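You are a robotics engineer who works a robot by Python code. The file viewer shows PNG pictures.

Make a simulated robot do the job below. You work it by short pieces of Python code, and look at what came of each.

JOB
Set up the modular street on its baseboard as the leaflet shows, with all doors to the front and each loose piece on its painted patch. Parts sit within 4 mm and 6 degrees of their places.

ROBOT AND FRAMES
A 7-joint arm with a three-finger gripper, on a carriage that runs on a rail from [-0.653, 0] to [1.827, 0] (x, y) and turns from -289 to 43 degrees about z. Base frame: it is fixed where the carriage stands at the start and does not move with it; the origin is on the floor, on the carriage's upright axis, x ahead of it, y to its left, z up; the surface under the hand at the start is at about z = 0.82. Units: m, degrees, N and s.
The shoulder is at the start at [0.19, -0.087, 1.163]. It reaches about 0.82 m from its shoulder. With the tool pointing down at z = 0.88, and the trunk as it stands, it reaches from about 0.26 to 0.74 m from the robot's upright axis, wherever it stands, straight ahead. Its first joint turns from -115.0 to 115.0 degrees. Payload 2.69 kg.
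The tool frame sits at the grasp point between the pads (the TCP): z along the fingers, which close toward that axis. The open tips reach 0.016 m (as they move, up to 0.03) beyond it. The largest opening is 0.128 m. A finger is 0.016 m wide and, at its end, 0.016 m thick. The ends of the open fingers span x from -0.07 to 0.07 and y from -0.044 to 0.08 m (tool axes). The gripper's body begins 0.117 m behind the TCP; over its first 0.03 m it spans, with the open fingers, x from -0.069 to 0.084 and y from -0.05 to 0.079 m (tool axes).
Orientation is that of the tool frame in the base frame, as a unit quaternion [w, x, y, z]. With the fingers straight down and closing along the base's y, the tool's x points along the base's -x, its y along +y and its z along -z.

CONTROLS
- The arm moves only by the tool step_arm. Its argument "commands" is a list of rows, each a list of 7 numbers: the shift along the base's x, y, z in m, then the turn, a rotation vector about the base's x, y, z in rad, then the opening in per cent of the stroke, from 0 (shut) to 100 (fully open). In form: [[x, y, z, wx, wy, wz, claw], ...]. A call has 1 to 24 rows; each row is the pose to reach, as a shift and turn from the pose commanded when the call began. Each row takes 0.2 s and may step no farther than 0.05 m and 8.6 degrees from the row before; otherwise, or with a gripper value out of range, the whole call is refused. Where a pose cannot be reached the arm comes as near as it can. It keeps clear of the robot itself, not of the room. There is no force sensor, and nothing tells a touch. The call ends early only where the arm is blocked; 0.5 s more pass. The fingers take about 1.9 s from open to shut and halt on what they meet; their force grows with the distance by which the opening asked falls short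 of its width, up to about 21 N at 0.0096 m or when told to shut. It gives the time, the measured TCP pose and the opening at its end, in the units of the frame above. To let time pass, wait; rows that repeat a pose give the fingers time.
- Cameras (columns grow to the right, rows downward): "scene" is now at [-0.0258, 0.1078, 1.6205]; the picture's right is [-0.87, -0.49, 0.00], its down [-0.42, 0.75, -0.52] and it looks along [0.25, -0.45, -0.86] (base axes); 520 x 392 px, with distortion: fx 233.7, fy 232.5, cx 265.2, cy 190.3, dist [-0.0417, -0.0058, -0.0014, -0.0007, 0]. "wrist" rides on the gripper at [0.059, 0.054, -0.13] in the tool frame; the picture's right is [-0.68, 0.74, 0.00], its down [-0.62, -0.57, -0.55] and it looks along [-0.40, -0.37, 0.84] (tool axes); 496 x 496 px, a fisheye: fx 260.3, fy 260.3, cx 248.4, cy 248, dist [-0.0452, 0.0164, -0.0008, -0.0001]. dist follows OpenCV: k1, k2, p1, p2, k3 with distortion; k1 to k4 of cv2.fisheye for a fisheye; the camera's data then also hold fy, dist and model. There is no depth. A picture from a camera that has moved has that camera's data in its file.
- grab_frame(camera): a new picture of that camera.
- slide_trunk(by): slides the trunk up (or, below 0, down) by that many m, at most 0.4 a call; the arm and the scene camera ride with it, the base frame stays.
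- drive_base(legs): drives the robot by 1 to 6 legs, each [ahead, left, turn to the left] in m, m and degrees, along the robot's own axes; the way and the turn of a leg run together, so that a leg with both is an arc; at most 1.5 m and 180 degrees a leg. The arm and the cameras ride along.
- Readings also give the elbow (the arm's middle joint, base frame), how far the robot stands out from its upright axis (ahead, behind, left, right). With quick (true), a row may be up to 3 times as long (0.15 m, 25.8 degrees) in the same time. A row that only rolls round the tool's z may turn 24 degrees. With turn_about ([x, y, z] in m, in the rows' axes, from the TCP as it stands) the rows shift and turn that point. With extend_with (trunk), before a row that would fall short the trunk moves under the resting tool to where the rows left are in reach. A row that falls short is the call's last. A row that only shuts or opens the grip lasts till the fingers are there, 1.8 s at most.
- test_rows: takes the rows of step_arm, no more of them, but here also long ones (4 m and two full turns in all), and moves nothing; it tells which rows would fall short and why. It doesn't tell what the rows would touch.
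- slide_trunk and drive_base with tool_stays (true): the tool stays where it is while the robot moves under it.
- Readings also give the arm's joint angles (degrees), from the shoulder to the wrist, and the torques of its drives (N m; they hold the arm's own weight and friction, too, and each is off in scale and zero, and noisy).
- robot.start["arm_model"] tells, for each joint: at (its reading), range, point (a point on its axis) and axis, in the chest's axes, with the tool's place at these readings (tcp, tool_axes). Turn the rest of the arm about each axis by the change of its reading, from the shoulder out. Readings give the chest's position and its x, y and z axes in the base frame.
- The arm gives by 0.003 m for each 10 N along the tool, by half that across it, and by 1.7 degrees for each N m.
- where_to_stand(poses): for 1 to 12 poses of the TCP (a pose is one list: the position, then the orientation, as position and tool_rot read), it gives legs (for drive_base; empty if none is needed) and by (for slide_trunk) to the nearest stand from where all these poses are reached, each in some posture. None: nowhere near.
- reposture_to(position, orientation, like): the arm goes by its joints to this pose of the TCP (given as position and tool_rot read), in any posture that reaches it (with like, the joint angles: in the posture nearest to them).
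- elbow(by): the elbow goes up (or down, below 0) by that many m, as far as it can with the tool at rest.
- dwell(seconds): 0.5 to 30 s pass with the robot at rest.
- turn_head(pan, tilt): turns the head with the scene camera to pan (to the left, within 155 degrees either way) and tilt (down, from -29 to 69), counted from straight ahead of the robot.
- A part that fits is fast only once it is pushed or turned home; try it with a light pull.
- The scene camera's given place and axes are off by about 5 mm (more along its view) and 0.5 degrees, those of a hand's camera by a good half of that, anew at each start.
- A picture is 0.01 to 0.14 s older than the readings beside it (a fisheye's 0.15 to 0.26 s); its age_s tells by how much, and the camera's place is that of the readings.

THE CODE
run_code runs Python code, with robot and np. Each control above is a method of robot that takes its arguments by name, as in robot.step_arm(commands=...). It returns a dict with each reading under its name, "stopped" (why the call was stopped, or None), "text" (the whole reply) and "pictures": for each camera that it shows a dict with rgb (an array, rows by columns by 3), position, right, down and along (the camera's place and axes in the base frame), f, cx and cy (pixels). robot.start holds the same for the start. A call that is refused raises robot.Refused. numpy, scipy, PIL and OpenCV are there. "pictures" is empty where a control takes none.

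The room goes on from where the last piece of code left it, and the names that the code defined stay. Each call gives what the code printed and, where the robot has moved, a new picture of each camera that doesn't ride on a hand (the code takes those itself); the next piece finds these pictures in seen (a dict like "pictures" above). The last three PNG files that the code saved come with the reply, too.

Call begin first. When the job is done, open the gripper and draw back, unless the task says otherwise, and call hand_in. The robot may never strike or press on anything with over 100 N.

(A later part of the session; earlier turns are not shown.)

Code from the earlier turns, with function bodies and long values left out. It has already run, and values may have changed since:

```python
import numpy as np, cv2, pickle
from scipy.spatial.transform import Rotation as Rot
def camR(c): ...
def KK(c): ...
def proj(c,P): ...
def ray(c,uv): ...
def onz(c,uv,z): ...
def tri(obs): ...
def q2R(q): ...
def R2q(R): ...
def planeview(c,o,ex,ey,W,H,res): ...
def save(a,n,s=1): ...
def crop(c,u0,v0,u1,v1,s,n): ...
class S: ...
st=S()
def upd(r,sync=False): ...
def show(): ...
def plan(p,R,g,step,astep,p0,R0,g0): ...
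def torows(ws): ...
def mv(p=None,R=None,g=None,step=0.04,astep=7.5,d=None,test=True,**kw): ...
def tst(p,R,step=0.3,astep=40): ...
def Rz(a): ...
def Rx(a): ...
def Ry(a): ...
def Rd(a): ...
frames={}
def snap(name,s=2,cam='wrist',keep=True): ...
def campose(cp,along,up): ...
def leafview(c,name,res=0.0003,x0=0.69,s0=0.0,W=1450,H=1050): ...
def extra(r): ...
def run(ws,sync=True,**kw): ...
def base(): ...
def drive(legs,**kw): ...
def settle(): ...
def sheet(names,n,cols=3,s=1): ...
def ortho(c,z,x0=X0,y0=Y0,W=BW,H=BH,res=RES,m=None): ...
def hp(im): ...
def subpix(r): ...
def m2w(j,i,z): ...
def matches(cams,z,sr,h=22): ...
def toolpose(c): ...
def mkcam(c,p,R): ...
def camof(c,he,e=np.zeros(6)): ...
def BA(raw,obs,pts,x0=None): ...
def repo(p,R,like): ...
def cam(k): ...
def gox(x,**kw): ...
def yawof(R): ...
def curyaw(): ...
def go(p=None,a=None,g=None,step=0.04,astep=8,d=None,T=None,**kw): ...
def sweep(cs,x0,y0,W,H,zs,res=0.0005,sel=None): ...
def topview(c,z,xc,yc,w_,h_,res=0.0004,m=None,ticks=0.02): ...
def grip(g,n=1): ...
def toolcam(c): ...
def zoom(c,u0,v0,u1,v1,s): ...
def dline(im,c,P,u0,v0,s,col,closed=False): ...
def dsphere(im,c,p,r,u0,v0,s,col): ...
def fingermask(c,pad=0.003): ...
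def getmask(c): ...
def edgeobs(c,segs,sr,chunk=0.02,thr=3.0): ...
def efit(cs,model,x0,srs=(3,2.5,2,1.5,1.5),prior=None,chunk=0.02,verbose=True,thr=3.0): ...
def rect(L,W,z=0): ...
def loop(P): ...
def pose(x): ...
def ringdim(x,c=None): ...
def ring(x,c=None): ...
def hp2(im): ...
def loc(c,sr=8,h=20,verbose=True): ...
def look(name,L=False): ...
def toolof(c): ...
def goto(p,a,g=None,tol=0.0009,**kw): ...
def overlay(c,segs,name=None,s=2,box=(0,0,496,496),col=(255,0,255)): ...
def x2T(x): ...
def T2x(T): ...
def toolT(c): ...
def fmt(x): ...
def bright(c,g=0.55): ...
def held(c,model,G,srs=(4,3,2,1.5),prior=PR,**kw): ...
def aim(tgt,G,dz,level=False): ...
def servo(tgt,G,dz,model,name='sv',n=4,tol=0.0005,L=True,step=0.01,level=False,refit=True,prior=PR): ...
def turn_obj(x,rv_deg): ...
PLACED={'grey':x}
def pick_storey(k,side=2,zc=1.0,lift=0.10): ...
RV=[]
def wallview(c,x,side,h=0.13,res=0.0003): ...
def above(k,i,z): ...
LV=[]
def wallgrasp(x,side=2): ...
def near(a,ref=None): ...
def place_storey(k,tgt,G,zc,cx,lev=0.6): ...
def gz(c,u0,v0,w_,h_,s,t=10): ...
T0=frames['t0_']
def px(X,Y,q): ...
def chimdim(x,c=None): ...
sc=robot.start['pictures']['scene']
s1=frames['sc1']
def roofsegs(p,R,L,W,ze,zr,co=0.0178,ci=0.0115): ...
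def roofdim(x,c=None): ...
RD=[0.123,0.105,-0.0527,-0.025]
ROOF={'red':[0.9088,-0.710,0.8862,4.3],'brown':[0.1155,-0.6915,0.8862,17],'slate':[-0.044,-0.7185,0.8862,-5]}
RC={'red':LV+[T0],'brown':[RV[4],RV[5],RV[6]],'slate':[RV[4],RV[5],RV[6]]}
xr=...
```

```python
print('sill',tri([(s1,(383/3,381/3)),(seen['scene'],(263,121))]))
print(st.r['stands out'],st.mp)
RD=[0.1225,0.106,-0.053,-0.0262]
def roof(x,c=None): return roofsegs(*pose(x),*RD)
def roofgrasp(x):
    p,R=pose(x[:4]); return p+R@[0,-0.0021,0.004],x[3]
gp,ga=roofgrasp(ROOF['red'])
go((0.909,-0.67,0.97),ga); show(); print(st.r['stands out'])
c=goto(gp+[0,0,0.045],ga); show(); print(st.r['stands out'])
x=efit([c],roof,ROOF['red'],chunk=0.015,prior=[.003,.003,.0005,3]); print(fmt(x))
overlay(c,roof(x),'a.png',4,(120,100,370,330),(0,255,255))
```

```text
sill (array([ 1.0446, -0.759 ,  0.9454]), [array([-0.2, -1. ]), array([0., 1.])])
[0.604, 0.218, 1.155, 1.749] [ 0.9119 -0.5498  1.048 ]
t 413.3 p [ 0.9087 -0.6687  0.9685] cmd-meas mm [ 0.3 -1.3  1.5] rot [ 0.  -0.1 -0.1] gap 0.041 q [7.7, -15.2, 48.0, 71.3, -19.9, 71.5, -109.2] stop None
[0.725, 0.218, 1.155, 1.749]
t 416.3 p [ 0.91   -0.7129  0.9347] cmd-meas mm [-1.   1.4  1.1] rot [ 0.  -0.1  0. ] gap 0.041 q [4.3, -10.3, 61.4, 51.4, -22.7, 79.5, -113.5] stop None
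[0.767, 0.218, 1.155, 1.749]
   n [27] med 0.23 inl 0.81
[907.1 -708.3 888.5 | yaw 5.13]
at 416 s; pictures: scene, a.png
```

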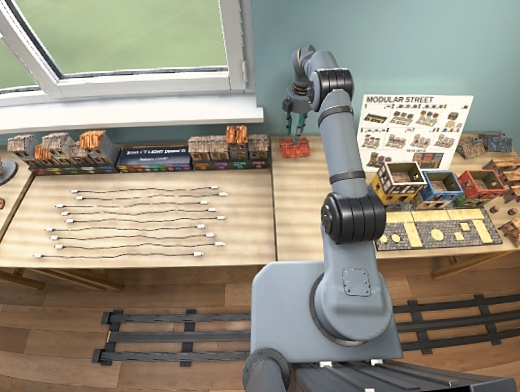

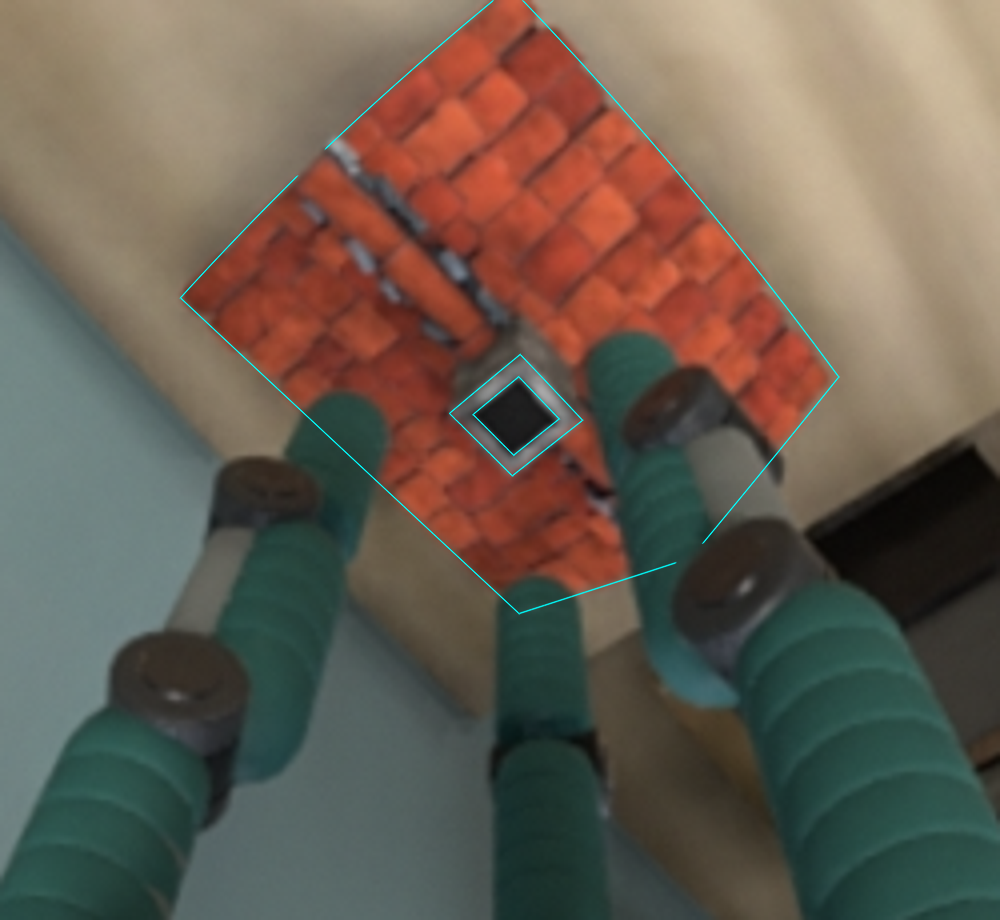

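```python
def fit_fixedz(cs,model,x0,**kw):
    y=efit(cs,lambda y,c:model([y[0],y[1],x0[2],y[2]],c),[x0[0],x0[1],x0[3]],**kw); return np.array([y[0],y[1],x0[2],y[2]])
def pick_roof(k,c):
    x=fit_fixedz([c],roof,np.r_[ROOF[k][:2],0.8867,ROOF[k][3]],chunk=0.015); print(fmt(x),fmt(ROOF[k]))
    gp,ga=roofgrasp(x); c=goto(gp,ga,step=0.012); show()
    x=fit_fixedz([c],roof,x,chunk=0.015); print('before',fmt(x)); G=np.linalg.inv(toolT(c))@x2T(x); print(G[:3,3])
    frames['rb']=c
    grip(20); gap=grip(0,2); print('gap',gap); assert 0.017<gap<0.028
    c=look('h0'); x1=fit_fixedz([c],roof,x,chunk=0.015); print('gripped',fmt(x1)); G=np.linalg.inv(toolT(c))@x2T(x1); print(G[:3,3])
    go(d=(0,0,0.012),step=0.006); c=look('h1'); x,G2=held(c,roof,G,prior=[.002,.002,.0005,2,.5,.5]); print('lifted',fmt(x),G2[:3,3],st.r['finger_gap'])
    save(np.hstack([overlay(frames['h0_'],roof(x1),None,3,(90,60,400,340),(0,255,255)),overlay(c,roof(T2x(toolT(c)@G)),None,3,(90,60,400,340),(0,255,255))]),'a.png')
    return G
G=pick_roof('red',c)
```

```text
n [29] med 0.30 inl 0.59
[907.2 -709.0 886.7 | yaw 5.16] [908.8 -709.4 886.8 | yaw 5.64]
t 418.0 p [ 0.9075 -0.7115  0.8908] cmd-meas mm [-0.1  0.4 -0.1] rot [ 0.  -0.1 -0. ] gap 0.041 q [4.9, -10.8, 65.6, 53.6, -19.9, 71.6, -110.3] stop None
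   n [19] med 0.17 inl 0.74
before [907.9 -709.7 886.7 | yaw 5.00]
[-0.0012  0.0017  0.0036]
gap 0.0224
   n [21] med 0.32 inl 0.76
gripped [906.7 -708.2 886.7 | yaw 6.04]
[-0.0001  0.0034  0.0035]
   n [26] med 0.15 inl 0.77
lifted [907.1 -707.7 899.6 | yaw 5.50 tilt -0.45 0.54] [-0.0003  0.0037  0.0026] 0.0224
at 422 s; pictures: scene, a.png
```

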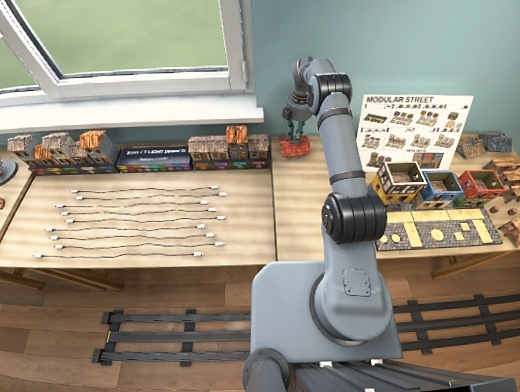

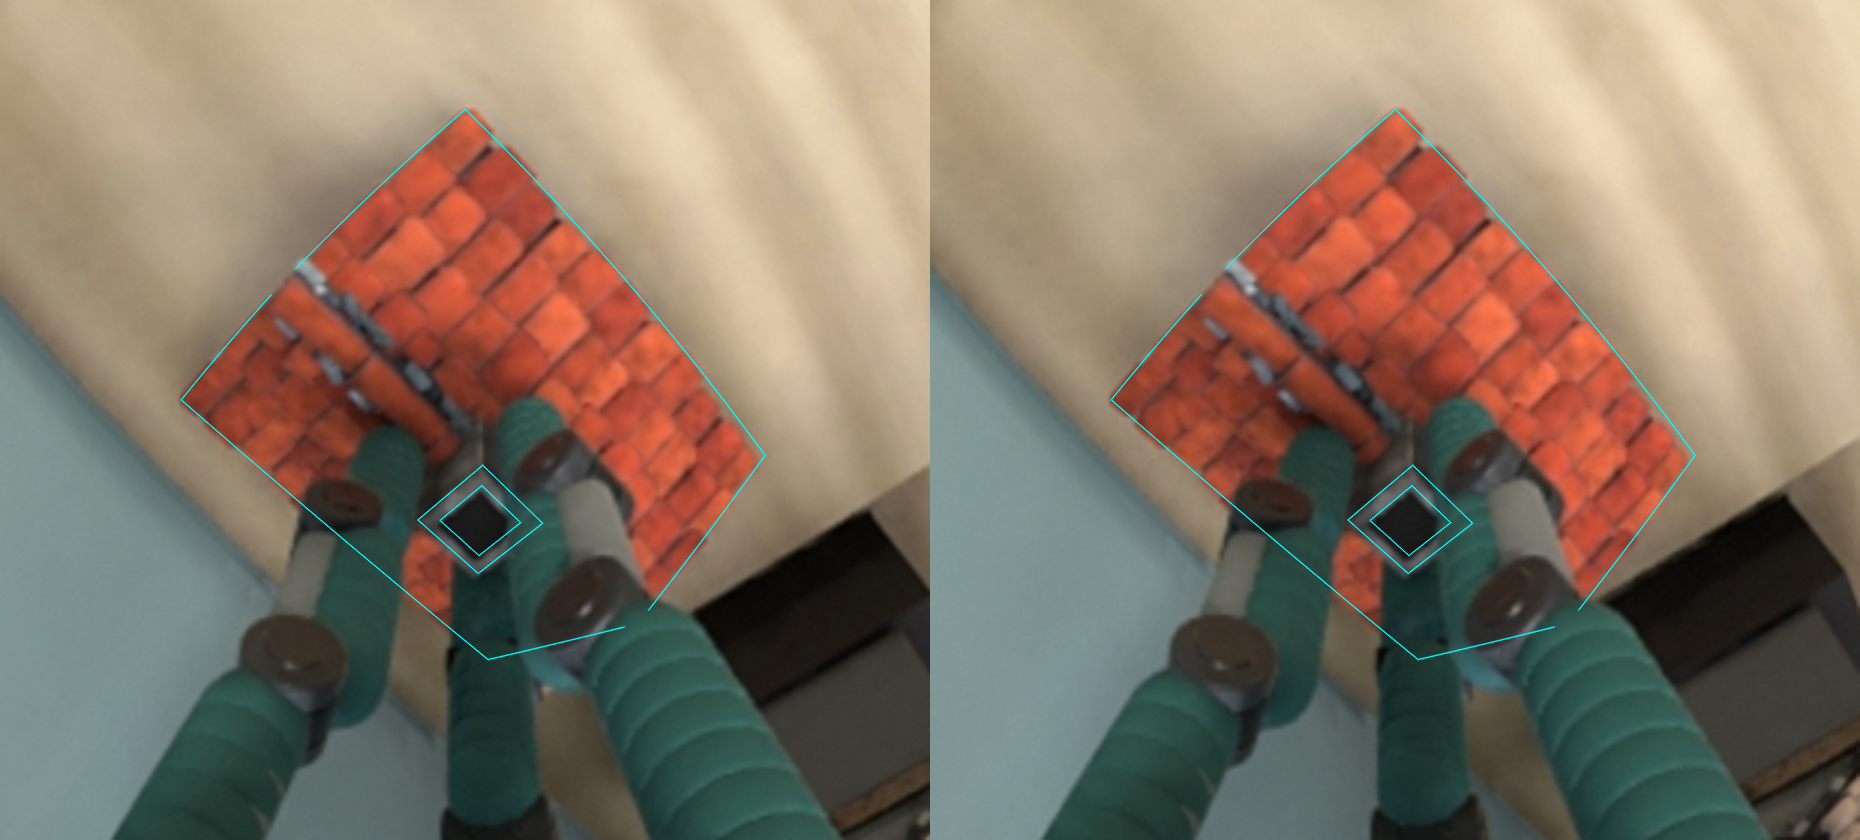

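```python
def mkG(off,dyaw=0):
    """held pose: offset (world axes at tool yaw 0) and yaw of the thing relative to the tool"""
    return np.linalg.inv(np.block([[Rd(0),np.zeros((3,1))],[np.zeros((1,3)),1]]))@x2T([*off,dyaw])
def slip(c,ref,pts,h=9,sr=6):
    A=hp(ref['rgb']);B=hp(c['rgb']);o=[]
    for u,v in pts:
        s=subpix(cv2.matchTemplate(B[v-h-sr:v+h+sr+1,u-h-sr:u+h+sr+1],A[v-h:v+h+1,u-h:u+h+1],cv2.TM_CCOEFF_NORMED))
        o.append((9,9) if s is None else (s[0]-sr,s[1]-sr))
    return np.round(o,1)
def tservo(p,a,n=4,tol=0.0005,T=None):
    R=Rd(a) if T is None else T@Rd(a)
    for it in range(n):
        c=look('sv'); c=loc(c,verbose=False); frames['sv_']=c; tp,tR=toolof(c); e=p-tp; er=Rot.from_matrix(R@tR.T).as_rotvec()
        print('  err',(e*1e3).round(1),np.degrees(er).round(2))
        if (np.abs(e[:2]).max()<tol and abs(e[2])<0.001 and np.degrees(abs(er)).max()<0.35) or it==n-1: break
        mv(st.p+e,Rot.from_rotvec(er).as_matrix()@st.R,step=0.01,astep=3)
    return c
def lower(p,dzs,ref=None,pts=None,lagmax=0.0016):
    """lower the tool to p in steps, keeping xy; stops where the tool no longer follows"""
    c=frames['sv_']; tp,_=toolof(c); off=st.p[2]-tp[2]
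    for dz in dzs:
        mv(np.r_[st.p[:2]+0.7*(p[:2]-tp[:2]),p[2]+dz+off],step=0.003)
        c=loc(look('sv'),verbose=False); frames['sv_']=c; tp,tR=toolof(c); lag=tp[2]-(p[2]+dz)
        print('  dz %.1f'%(dz*1e3),'at',((tp-p)*1e3).round(1),'lag %.1f'%(lag*1e3),'gap',st.r['finger_gap'],'' if ref is None else slip(c,ref,pts).tolist())
        if lag>lagmax: break
    return tp[2]-p[2]
RP=[(222,140),(275,165),(190,175),(245,118),(315,205)]
ref=frames['h1_']
G=mkG((0,0.0022,-0.0039),0.4)
go(d=(0,0.01,0.05),step=0.02); go((0.90,-0.55,1.06),step=0.03); go((0.88,-0.44,1.125),0,step=0.03); gox(0.42)
tgt=np.array([0.4321,-0.4332,0.9527+0.062,-0.3]); p,R=aim(tgt,G,0); a=near(yawof(R))
go(np.r_[p[:2],1.125],a,step=0.03); gox(0.18,tool_stays=True); go(np.r_[p[:2],1.125],a); go(p+[0,0,0.015],a,step=0.02); show()
c=tservo(p+[0,0,0.012],a); print(slip(c,ref,RP).tolist())
overlay(c,roof(T2x(toolT(c)@G))+ring(PLACED['blue'][:4]),'a.png',col=(0,255,255))
```

```text
base [0.4232, -0.0032, -90.8] None
base [0.1779, 0.0022, -91.2] None
t 438.3 p [ 0.4291 -0.4349  1.0349] cmd-meas mm [ 3.  -0.5 -1.3] rot [-0.2 -0.2 -0.2] gap 0.0224 q [-14.2, -30.9, 14.6, 114.8, -16.1, 59.5, -61.5] stop None
  err [ 2.2 -0.3 -4.4] [-0.05 -0.23 -0.25]
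  err [-0.8 -0.3 -0.4] [-0.05  0.3   0.26]
  err [ 0.1 -0.4  0.3] [-0.04 -0.22 -0.24]
[[-0.1, -0.0], [-0.3, -0.0], [-0.1, 0.3], [-0.0, 0.3], [-0.0, -0.2]]
at 441 s; pictures: scene, a.png
```

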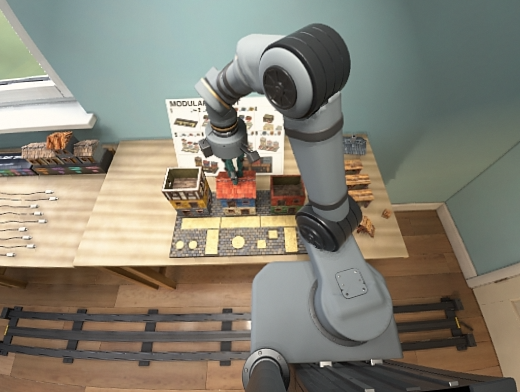

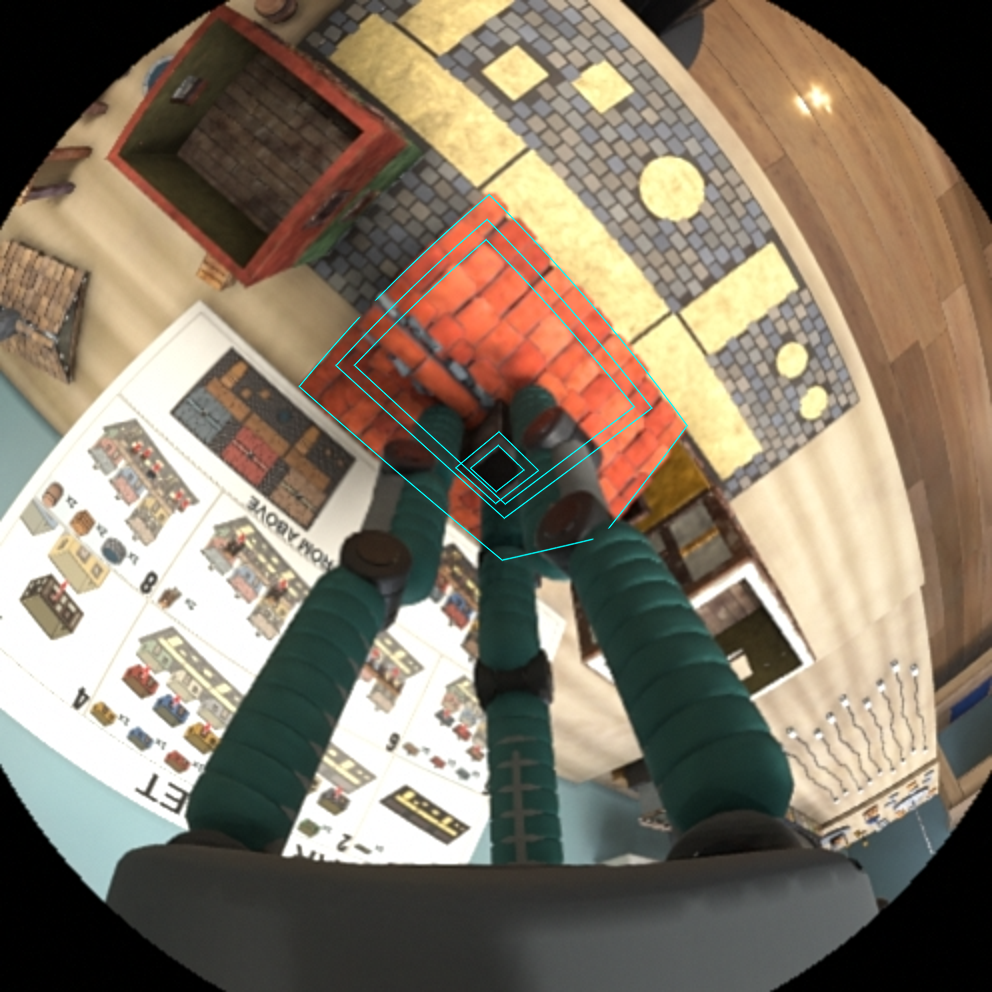

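```python
d=lower(p,[0.007,0.0045,0.0025,0.0005,-0.001,-0.0025],ref,RP); print(d)
```

```text
dz 7.0 at [-0.  -0.9  6.7] lag -0.3 gap 0.0224 [[-0.2, -0.1], [-0.3, -0.0], [-0.1, 0.3], [0.0, 0.2], [-0.0, -0.2]]
  dz 4.5 at [-0.2  0.5  4.4] lag -0.1 gap 0.0224 [[-0.1, -0.1], [-0.3, -0.0], [0.0, 0.3], [-0.0, 0.3], [-0.1, -0.2]]
  dz 2.5 at [ 0.8 -0.9  3.1] lag 0.6 gap 0.0224 [[-0.1, -0.0], [-0.3, -0.0], [0.0, 0.4], [0.0, 0.2], [-0.0, -0.2]]
  dz 0.5 at [-0.2  0.1  0.9] lag 0.4 gap 0.0224 [[-0.2, -0.1], [-0.3, -0.0], [-0.0, 0.5], [-0.0, 0.3], [-0.0, -0.2]]
  dz -1.0 at [-0.2  0.7  0.2] lag 1.2 gap 0.0224 [[-0.1, -0.0], [-0.4, -0.0], [-0.0, 0.4], [-0.0, 0.2], [-0.0, -0.2]]
  dz -2.5 at [-0.2  0.7  0.2] lag 2.7 gap 0.0224 [[-0.1, -0.0], [-0.3, -0.0], [0.0, 0.5], [-0.0, 0.2], [-0.0, -0.2]]
0.00020203461264989286
at 447 s; pictures: scene
```

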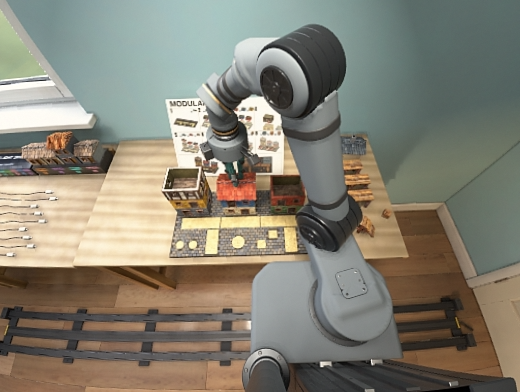

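```python
def release_roof(k,tgt,d,lastdz):
    mv(d=(0,0,max(0,d-lastdz-0.0007))); grip(22); grip(34,2); mv(d=(0,0,0.045),step=0.012); c1=look('v1',True)
    go((tgt[0],-0.44,tgt[2]+0.08),-60,60); c2=look('v2',True)
    x=efit([c1,c2],roof,np.r_[tgt,0,0],chunk=0.015,prior=[.01,.01,.01,5,2,2]); print('final',fmt(x)); PLACED[k]=x
    overlay(c2,roof(x),'b.png',col=(0,255,255))
release_roof('roof_red',tgt,d,-0.0025)
go((0.42,-0.44,1.11),-5,32); gox(-0.07)
gp,ga=roofgrasp(ROOF['slate'])
go((gp[0],-0.60,1.03),ga); tst(gp+[0,0,0.045],Rd(ga)); tst(gp,Rd(ga))
go((gp[0],-0.68,0.97),ga); c=goto(gp+[0,0,0.045],ga); show(); print(st.r['stands out'])
overlay(bright(c,.7),roof(ROOF['slate']),'a.png',4,(120,100,370,330),(0,255,255))
```

```text
loc n 104 med 0.04 d mm [ 1.3 -0.1 -0. ] deg [-0.04  0.04 -0.09]
   loc n 107 med 0.04 d mm [-0.2 -0.5 -0.9] deg [-0.04 -0.01 -0.02]
   n [27, 33] med 0.27 inl 0.73
final [432.3 -431.8 1016.8 | yaw 0.00 tilt 0.41 0.26]
base [-0.072, 0.006, -91.2] None
every row is in reach
every row is in reach
t 463.1 p [-0.0427 -0.7197  0.9363] cmd-meas mm [-1.  -0.   0.1] rot [ 0.   0.  -0.1] gap 0.0412 q [2.5, -8.1, 63.9, 45.8, -24.0, 83.3, -105.2] stop None
[0.772, 0.219, 2.109, 0.795]
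at 463 s; pictures: scene, b.png, a.png
```

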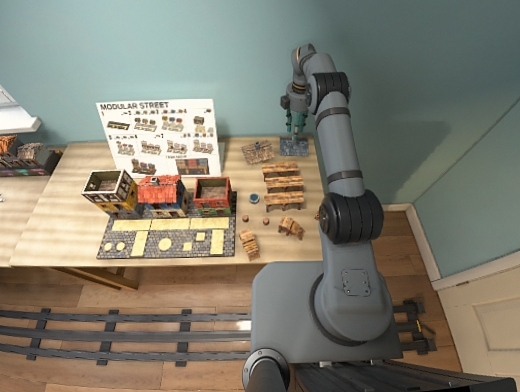

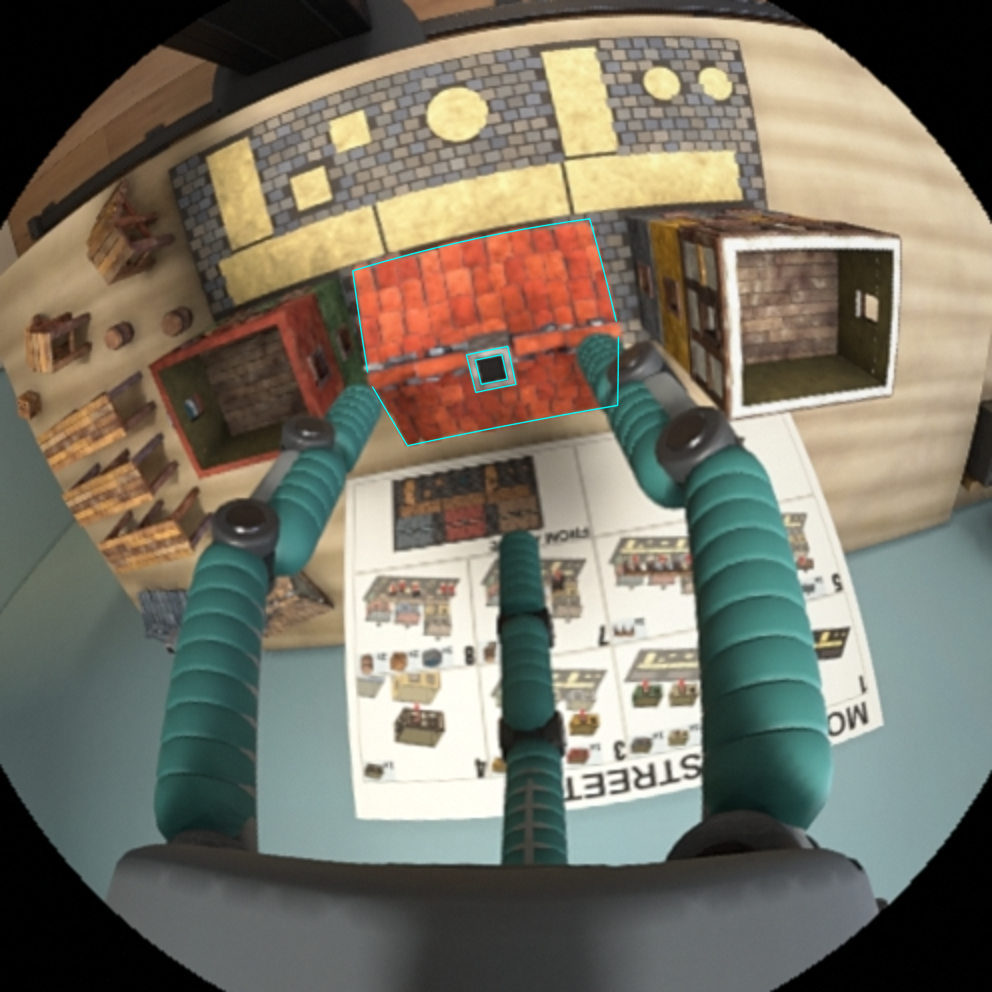

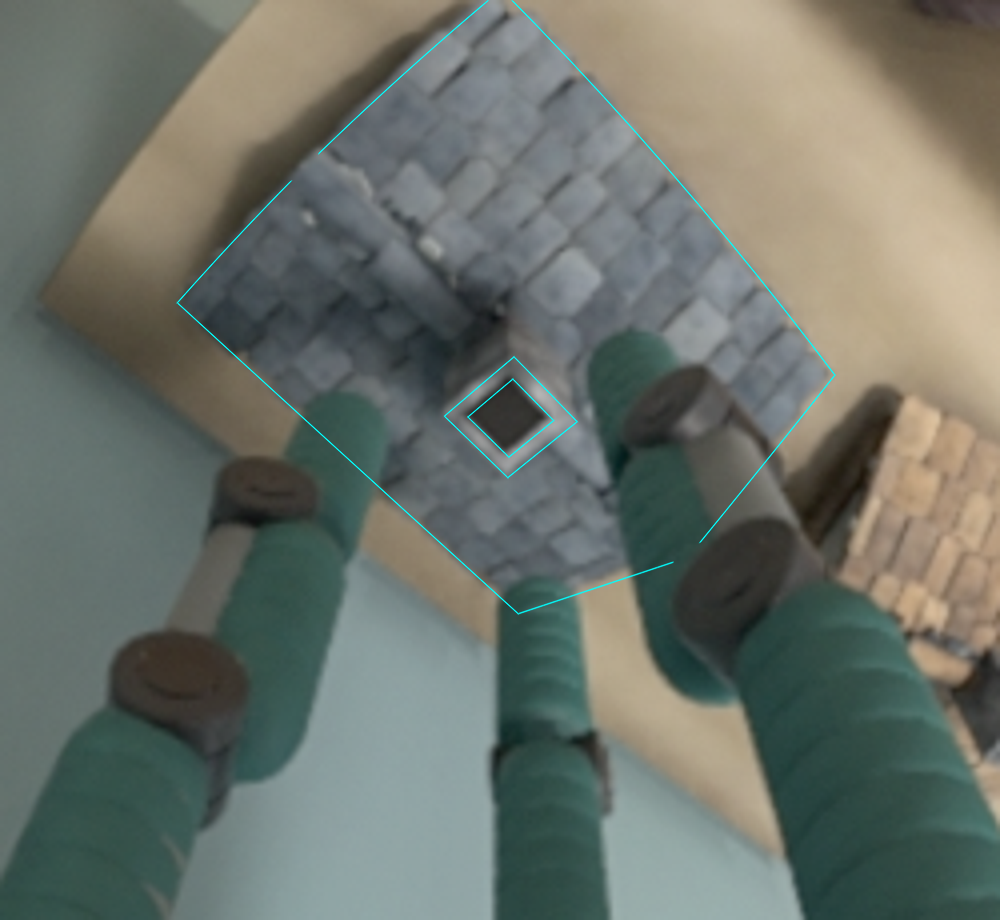

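```python
G_=pick_roof('slate',c); ref=frames['h1_']; print(slip(ref,frames['h0_'],RP).tolist()); print(fmt(T2x(np.block([[Rd(0),np.zeros((3,1))],[np.zeros((1,3)),1]])@G_)))
```

```text
n [29] med 0.22 inl 0.69
[-44.4 -717.5 886.7 | yaw -4.67] [-43.5 -717.6 887.4 | yaw -4.55]
t 465.9 p [-0.045  -0.7205  0.8916] cmd-meas mm [ 0.4  0.9 -0.9] rot [ 0.   0.  -0.2] gap 0.0412 q [3.0, -8.5, 68.2, 47.5, -21.3, 75.8, -102.5] stop None
   n [22] med 0.32 inl 0.77
before [-44.9 -718.2 886.7 | yaw -4.43]
[-0.0004  0.0021  0.0042]
gap 0.0224
   n [21] med 0.30 inl 0.76
gripped [-44.9 -717.5 886.7 | yaw -4.40]
[-0.0003  0.0028  0.0041]
   n [26] med 0.25 inl 0.77
lifted [-45.5 -717.9 899.0 | yaw -4.00 tilt 0.26 -0.02] [-0.0002  0.0025  0.0036] 0.0224
[[-0.1, 0.1], [-0.0, -0.0], [0.2, 0.1], [-0.0, -0.0], [-0.1, 0.0]]
[0.3 2.8 -4.1 | yaw 0.06 tilt 0.05 -0.06]
at 470 s; pictures: scene, a.png
```

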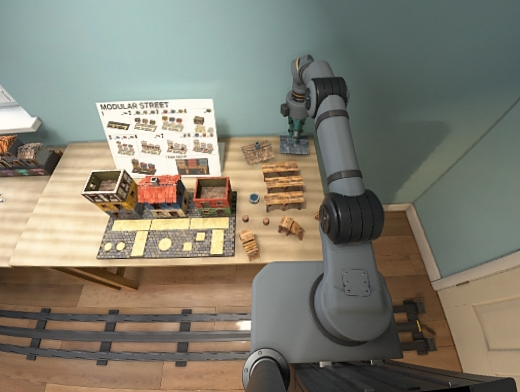

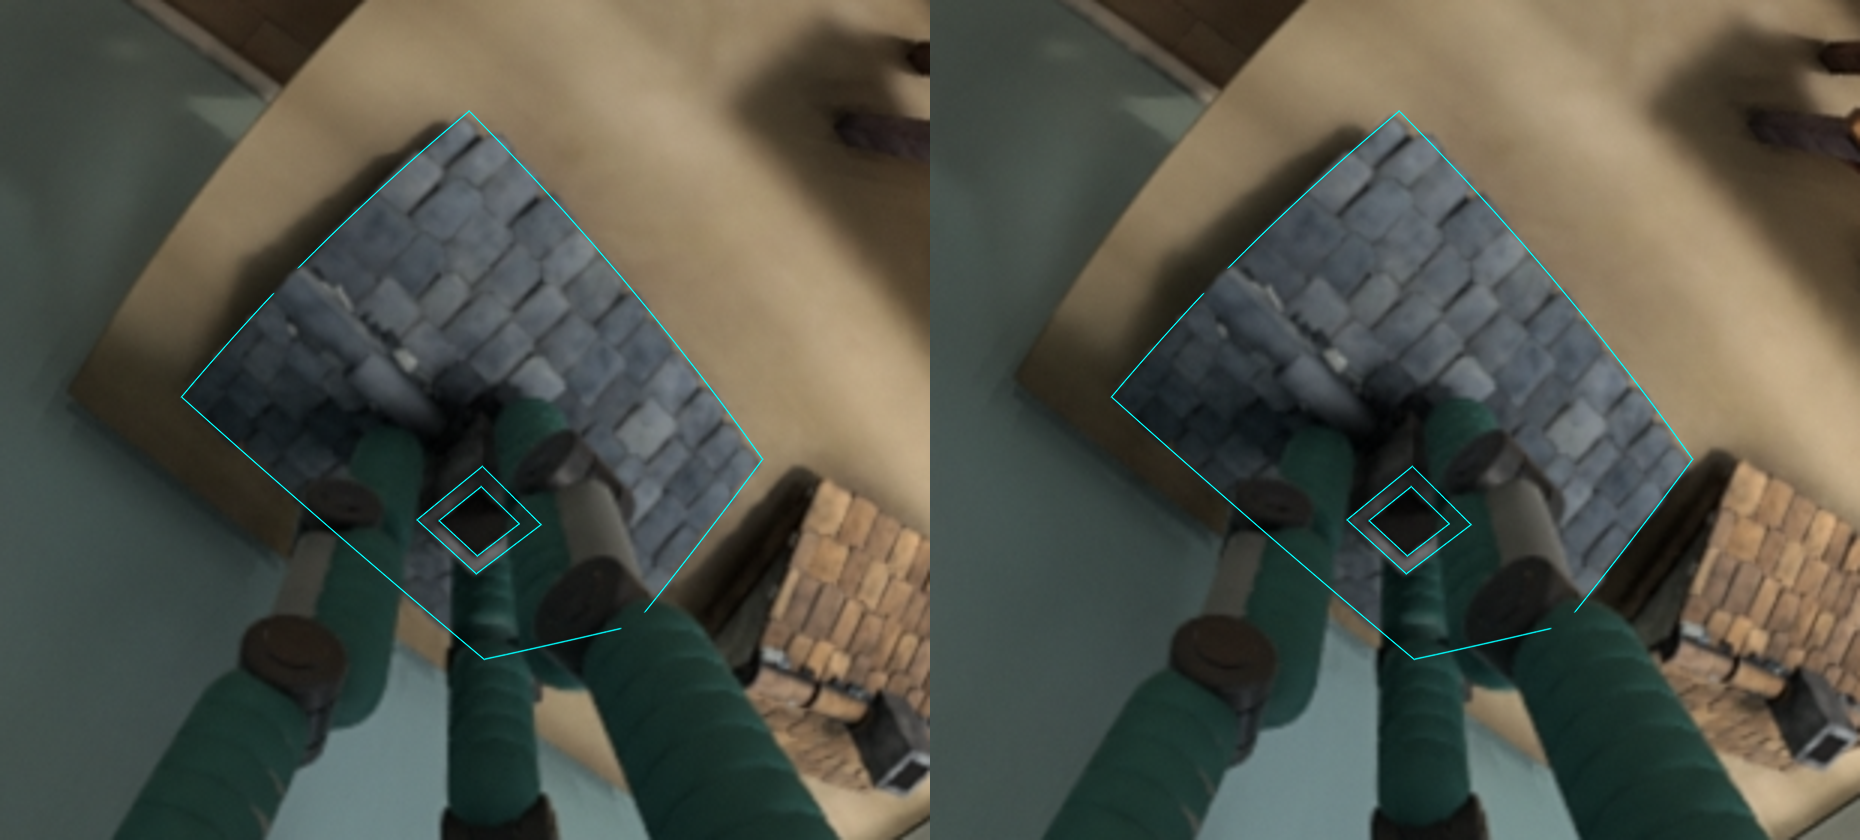

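```python
G=mkG((0,0.0024,-0.0042),0.1)
go(d=(0,0.012,0.085),step=0.02); go((-0.03,-0.56,1.04),step=0.03); go((0.0,-0.46,1.06),0,step=0.03)
tgt=np.array([0.2672,-0.4337,0.9528+0.062,-0.15]); p,R=aim(tgt,G,0); a=near(yawof(R))
go(np.r_[p[:2],1.06],a,step=0.03); go(p+[0,0,0.015],a,step=0.02); show()
c=tservo(p+[0,0,0.012],a); s_=slip(c,ref,RP); print(s_.tolist()); assert np.median(abs(s_))<0.6
d=lower(p,[0.007,0.0045,0.0025,0.0005,-0.001,-0.0025],ref,RP); print(d)
```

```text
t 478.0 p [ 0.2673 -0.4351  1.034 ] cmd-meas mm [-0.1 -1.  -0. ] rot [-0.1  0.1  0.1] gap 0.0224 q [-22.2, -29.8, 24.2, 99.3, -17.9, 66.2, -57.2] stop None
  err [-0.9 -0.6 -3.6] [ 0.07  0.09 -0.03]
  err [ 0.2  0.7 -0.3] [-0.03  0.1  -0.01]
  err [ 0.4 -0.3 -0. ] [-0.01 -0.42 -0.04]
  err [ 0.6 -0.2  0.2] [-0.05  0.09 -0.02]
[[-0.1, 0.1], [-0.0, 0.1], [-1.1, 0.4], [-0.2, -0.2], [-0.1, -0.1]]
  dz 7.0 at [-0.5  0.1  6.9] lag -0.1 gap 0.0224 [[-0.1, 0.1], [-0.0, 0.0], [-1.0, 0.4], [-0.2, -0.2], [-0.1, -0.1]]
  dz 4.5 at [-0.5  0.2  5. ] lag 0.5 gap 0.0224 [[-0.1, 0.1], [-0.0, 0.0], [-1.1, 0.4], [-0.2, -0.2], [-0.1, -0.1]]
  dz 2.5 at [0.6 0.  2.9] lag 0.4 gap 0.0224 [[-0.0, 0.1], [-0.0, 0.0], [-1.0, 0.4], [-0.2, -0.2], [-0.1, -0.1]]
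  dz 0.5 at [-0.5 -0.9  0.9] lag 0.4 gap 0.0224 [[-0.1, 0.1], [-0.0, 0.0], [-1.1, 0.5], [-0.2, -0.2], [-0.1, -0.1]]
  dz -1.0 at [-0.2 -0.6  1. ] lag 2.0 gap 0.0224 [[-0.1, 0.1], [-0.0, 0.1], [-1.1, 0.4], [-0.2, -0.2], [-0.2, -0.1]]
0.0009556542629971521
at 487 s; pictures: scene
```

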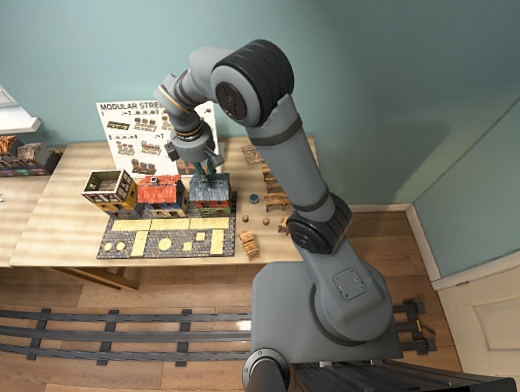

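```python
release_roof('roof_slate',tgt,d,-0.001)
go((0.14,-0.46,1.09),17,32); gox(0.06,tool_stays=True)
gp,ga=roofgrasp(ROOF['brown'])
go((gp[0],-0.60,1.03),ga); go((gp[0],-0.67,0.97),ga); c=goto(gp+[0,0,0.045],ga); show(); print(st.r['stands out'])
G_=pick_roof('brown',c); ref=frames['h1_']; print(slip(ref,frames['h0_'],RP).tolist()); print(fmt(T2x(np.block([[Rd(0),np.zeros((3,1))],[np.zeros((1,3)),1]])@G_)))
```

```text
loc n 99 med 0.04 d mm [ 1.1  0.8 -0.1] deg [-0.02 -0.01 -0.12]
   loc n 92 med 0.03 d mm [ 0.8  0.1 -0.3] deg [ 0.02 -0.02 -0.08]
   n [29, 33] med 0.30 inl 0.79
final [267.2 -433.8 1016.2 | yaw -0.31 tilt -0.08 -0.11]
base [0.0647, 0.0003, -91.1] None
t 502.2 p [ 0.1168 -0.6925  0.936 ] cmd-meas mm [-1.2 -0.8 -0.9] rot [ 0.  -0.1  0. ] gap 0.0414 q [4.6, -14.3, 56.9, 61.0, -20.4, 73.2, -119.3] stop None
[0.755, 0.218, 1.977, 0.928]
   n [29] med 0.22 inl 0.90
[114.2 -690.7 886.7 | yaw 17.65] [114.9 -691.3 886.1 | yaw 17.27]
t 503.8 p [ 0.1137 -0.6918  0.8908] cmd-meas mm [ 1.1 -0.9 -0.1] rot [ 0.  -0.1  0.4] gap 0.0414 q [5.1, -14.9, 61.6, 62.6, -17.9, 65.6, -116.6] stop None
   n [25] med 0.31 inl 0.80
before [112.8 -690.7 886.7 | yaw 17.43]
[0.0009 0.002  0.004 ]
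gap 0.0226
   n [20] med 0.27 inl 0.70
gripped [112.8 -690.3 886.7 | yaw 17.35]
[0.0008 0.0022 0.004 ]
   n [27] med 0.14 inl 0.74
lifted [112.5 -690.3 899.8 | yaw 18.24 tilt -0.09 -0.01] [0.0006 0.0029 0.003 ] 0.0226
[[0.0, 0.0], [0.0, -0.0], [0.1, 0.0], [-0.0, -0.0], [0.0, 0.0]]
[-0.8 2.2 -4.0 | yaw 0.10 tilt -0.04 -0.03]
at 507 s; pictures: scene, b.png, a.png
```

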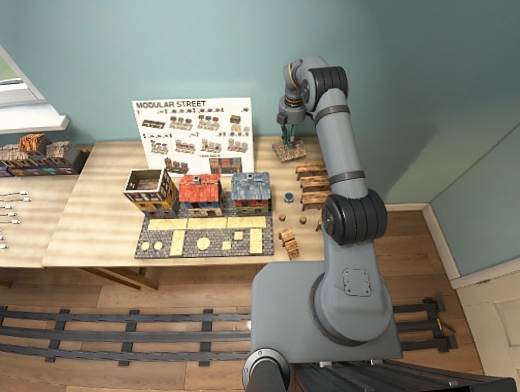

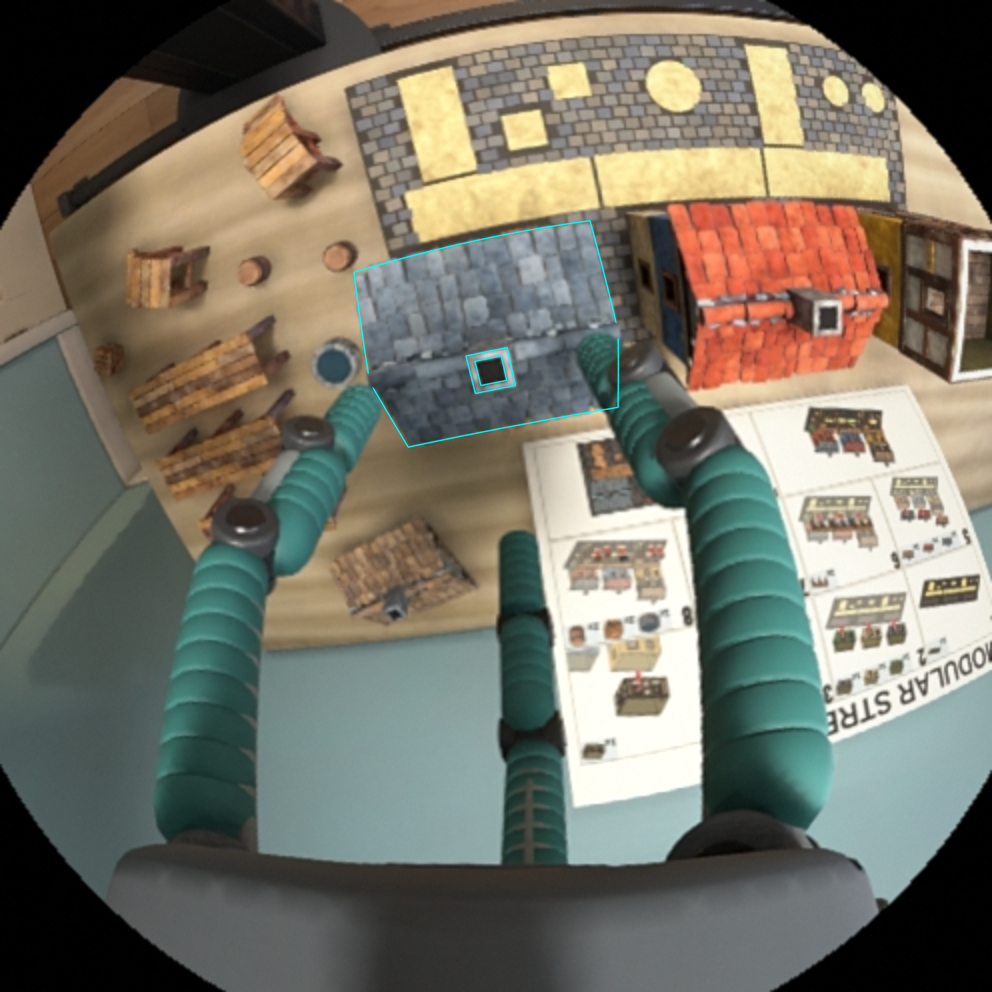

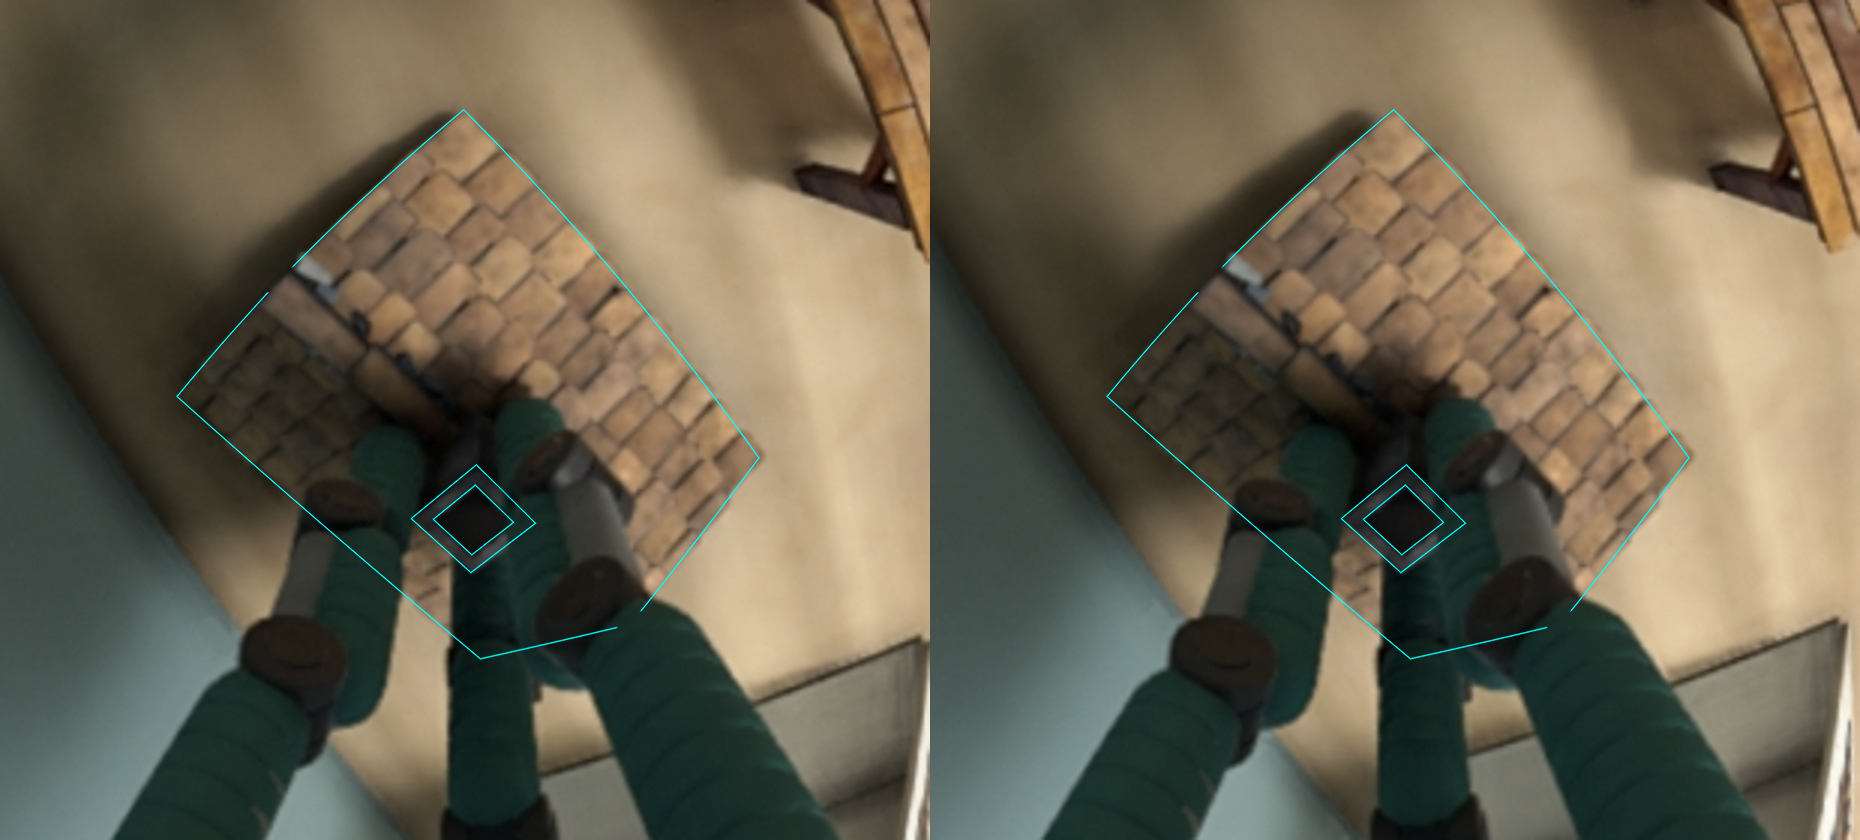

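```python
G=mkG((-0.0002,0.0022,-0.0041),0.2)
go(d=(0,0.012,0.085),step=0.02); go((0.10,-0.58,1.06),step=0.03); go((0.10,-0.46,1.14),0,step=0.03); gox(0.33)
tgt=np.array([0.5972,-0.4343,1.0108+0.062,-0.1]); p,R=aim(tgt,G,0); a=near(yawof(R))
go(np.r_[p[:2],1.14],a,step=0.03); go(p+[0,0,0.015],a,step=0.02); show()
c=tservo(p+[0,0,0.012],a); s_=slip(c,ref,RP); print(s_.tolist()); assert np.median(abs(s_))<0.6
d=lower(p,[0.007,0.0045,0.0025,0.0005,-0.001,-0.0025],ref,RP); print(d)
```

```text
base [0.3237, 0.0023, -91.3] None
t 517.0 p [ 0.5999 -0.4363  1.0905] cmd-meas mm [-2.5 -0.2  1.4] rot [-0.1 -0.1  0.3] gap 0.0226 q [-16.9, -30.0, 12.7, 102.8, -21.3, 76.2, -65.0] stop None
  err [-2.3 -1.  -1.9] [-0.08 -0.05  0.2 ]
  err [-0.   1.4 -0.8] [-0.13 -0.04  0.23]
  err [ 1.  -0.   0.2] [-0.08 -0.03 -0.29]
  err [ 1.1 -0.6 -0.3] [ 0.25 -0.01  0.08]
[[-0.4, -0.2], [-0.0, -0.1], [0.6, -0.7], [-0.4, -0.1], [0.0, 0.1]]
  dz 7.0 at [ 0.1 -0.6  7.1] lag 0.1 gap 0.0226 [[-0.4, -0.3], [-0.0, -0.1], [0.8, -0.9], [-0.3, -0.1], [0.0, 0.1]]
  dz 4.5 at [0.3 0.2 4.2] lag -0.3 gap 0.0226 [[-0.4, -0.3], [-0.0, -0.1], [0.8, -0.9], [-0.3, -0.1], [0.0, 0.1]]
  dz 2.5 at [0.1 0.1 3.1] lag 0.6 gap 0.0226 [[-0.5, -0.3], [-0.0, -0.1], [0.9, -1.0], [-0.4, -0.1], [0.0, 0.1]]
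  dz 0.5 at [0.3 0.1 1. ] lag 0.5 gap 0.0226 [[-0.5, -0.3], [-0.0, -0.1], [0.9, -1.0], [-0.3, -0.1], [0.1, 0.1]]
  dz -1.0 at [ 0.1 -0.1  0.7] lag 1.7 gap 0.0226 [[-0.5, -0.3], [-0.0, -0.1], [0.9, -1.0], [-0.4, -0.1], [0.1, 0.1]]
0.0006813625303054849
at 526 s; pictures: scene
```

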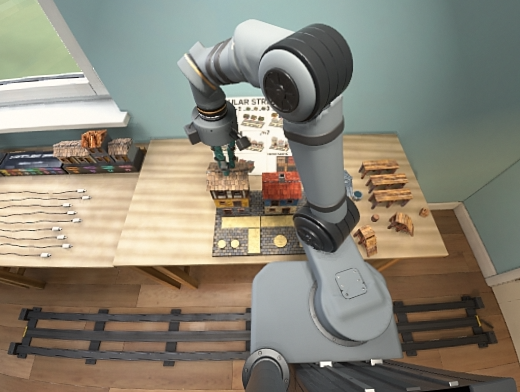

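```python
release_roof('roof_brown',tgt,d,-0.001)
go((0.80,-0.42,1.15),-130,100); go((0.80,-0.42,0.97)); c=look('k2',True); show()
save(wallview(bright(c,.8),np.r_[0.5972,-0.4343,1.06,0],3,0.24),'b.png',1.3)
go((0.80,-0.40,1.15))
zs=np.arange(0.86,0.90,0.002)
print(np.c_[zs,sweep(RV,0.07,-0.64,280,400,zs)].round(3).tolist())
```

```text
loc n 68 med 0.04 d mm [0.3 0.  0.6] deg [ 0.02  0.02 -0.06]
   loc n 100 med 0.05 d mm [ 0.  -0.5  0.4] deg [-0.01 -0.04 -0.06]
   n [29, 33] med 0.28 inl 0.79
final [596.3 -433.5 1075.3 | yaw -0.49 tilt 0.24 -0.13]
   loc n 39 med 0.07 d mm [-0.5 -0.1  0. ] deg [-0.04 -0.02  0.05]
t 536.5 p [ 0.8    -0.4196  0.9695] cmd-meas mm [ 0.  -0.4  0.5] rot [-0.   0.1 -0.1] gap 0.1278 q [-46.7, -9.9, 44.5, 78.3, -18.2, 66.9, 77.2] stop None
[[0.86, 0.023], [0.862, 0.026], [0.864, 0.035], [0.866, 0.047], [0.868, 0.062], [0.87, 0.078], [0.872, 0.087], [0.874, 0.083], [0.876, 0.076], [0.878, 0.092], [0.88, 0.151], [0.882, 0.253], [0.884, 0.378], [0.886, 0.45], [0.888, 0.383], [0.89, 0.25], [0.892, 0.148], [0.894, 0.093], [0.896, 0.074], [0.898, 0.073], [0.9, 0.071]]
at 538 s; pictures: scene, b.png
```

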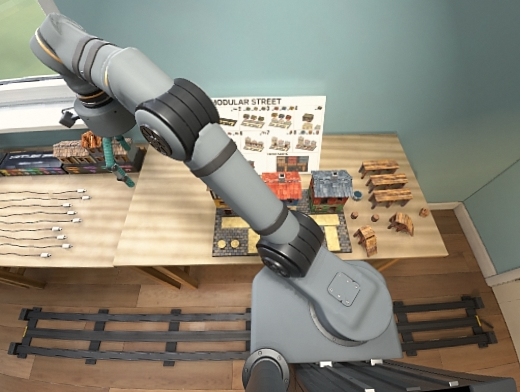

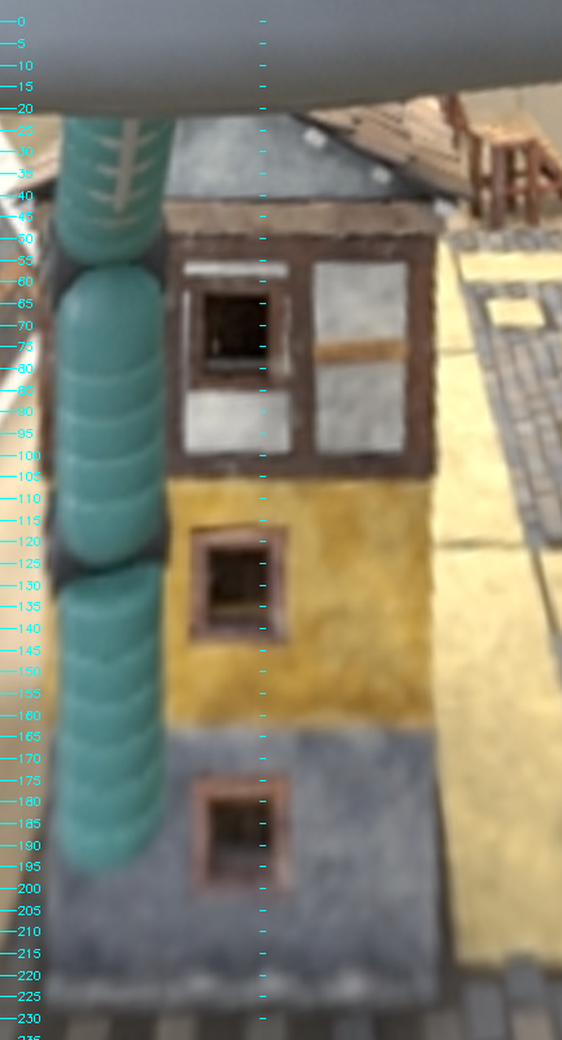

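```python
save(np.hstack([topview(RV[1],0.886,0.05,-0.44,0.30,0.42,0.0005),topview(RV[4],0.886,0.05,-0.44,0.30,0.42,0.0005),topview(RV[7],0.886,0.05,-0.44,0.30,0.42,0.0005)]),'a.png')
save(np.vstack([np.hstack([gz(RV[0],105,170,180,150,5),gz(RV[2],255,165,180,150,5)]),np.hstack([gz(frames['h1_'],330,0,160,150,5),gz(RV[3],230,0,200,150,5)])]),'b.png')
```

```text
at 538 s; pictures: a.png, b.png
```

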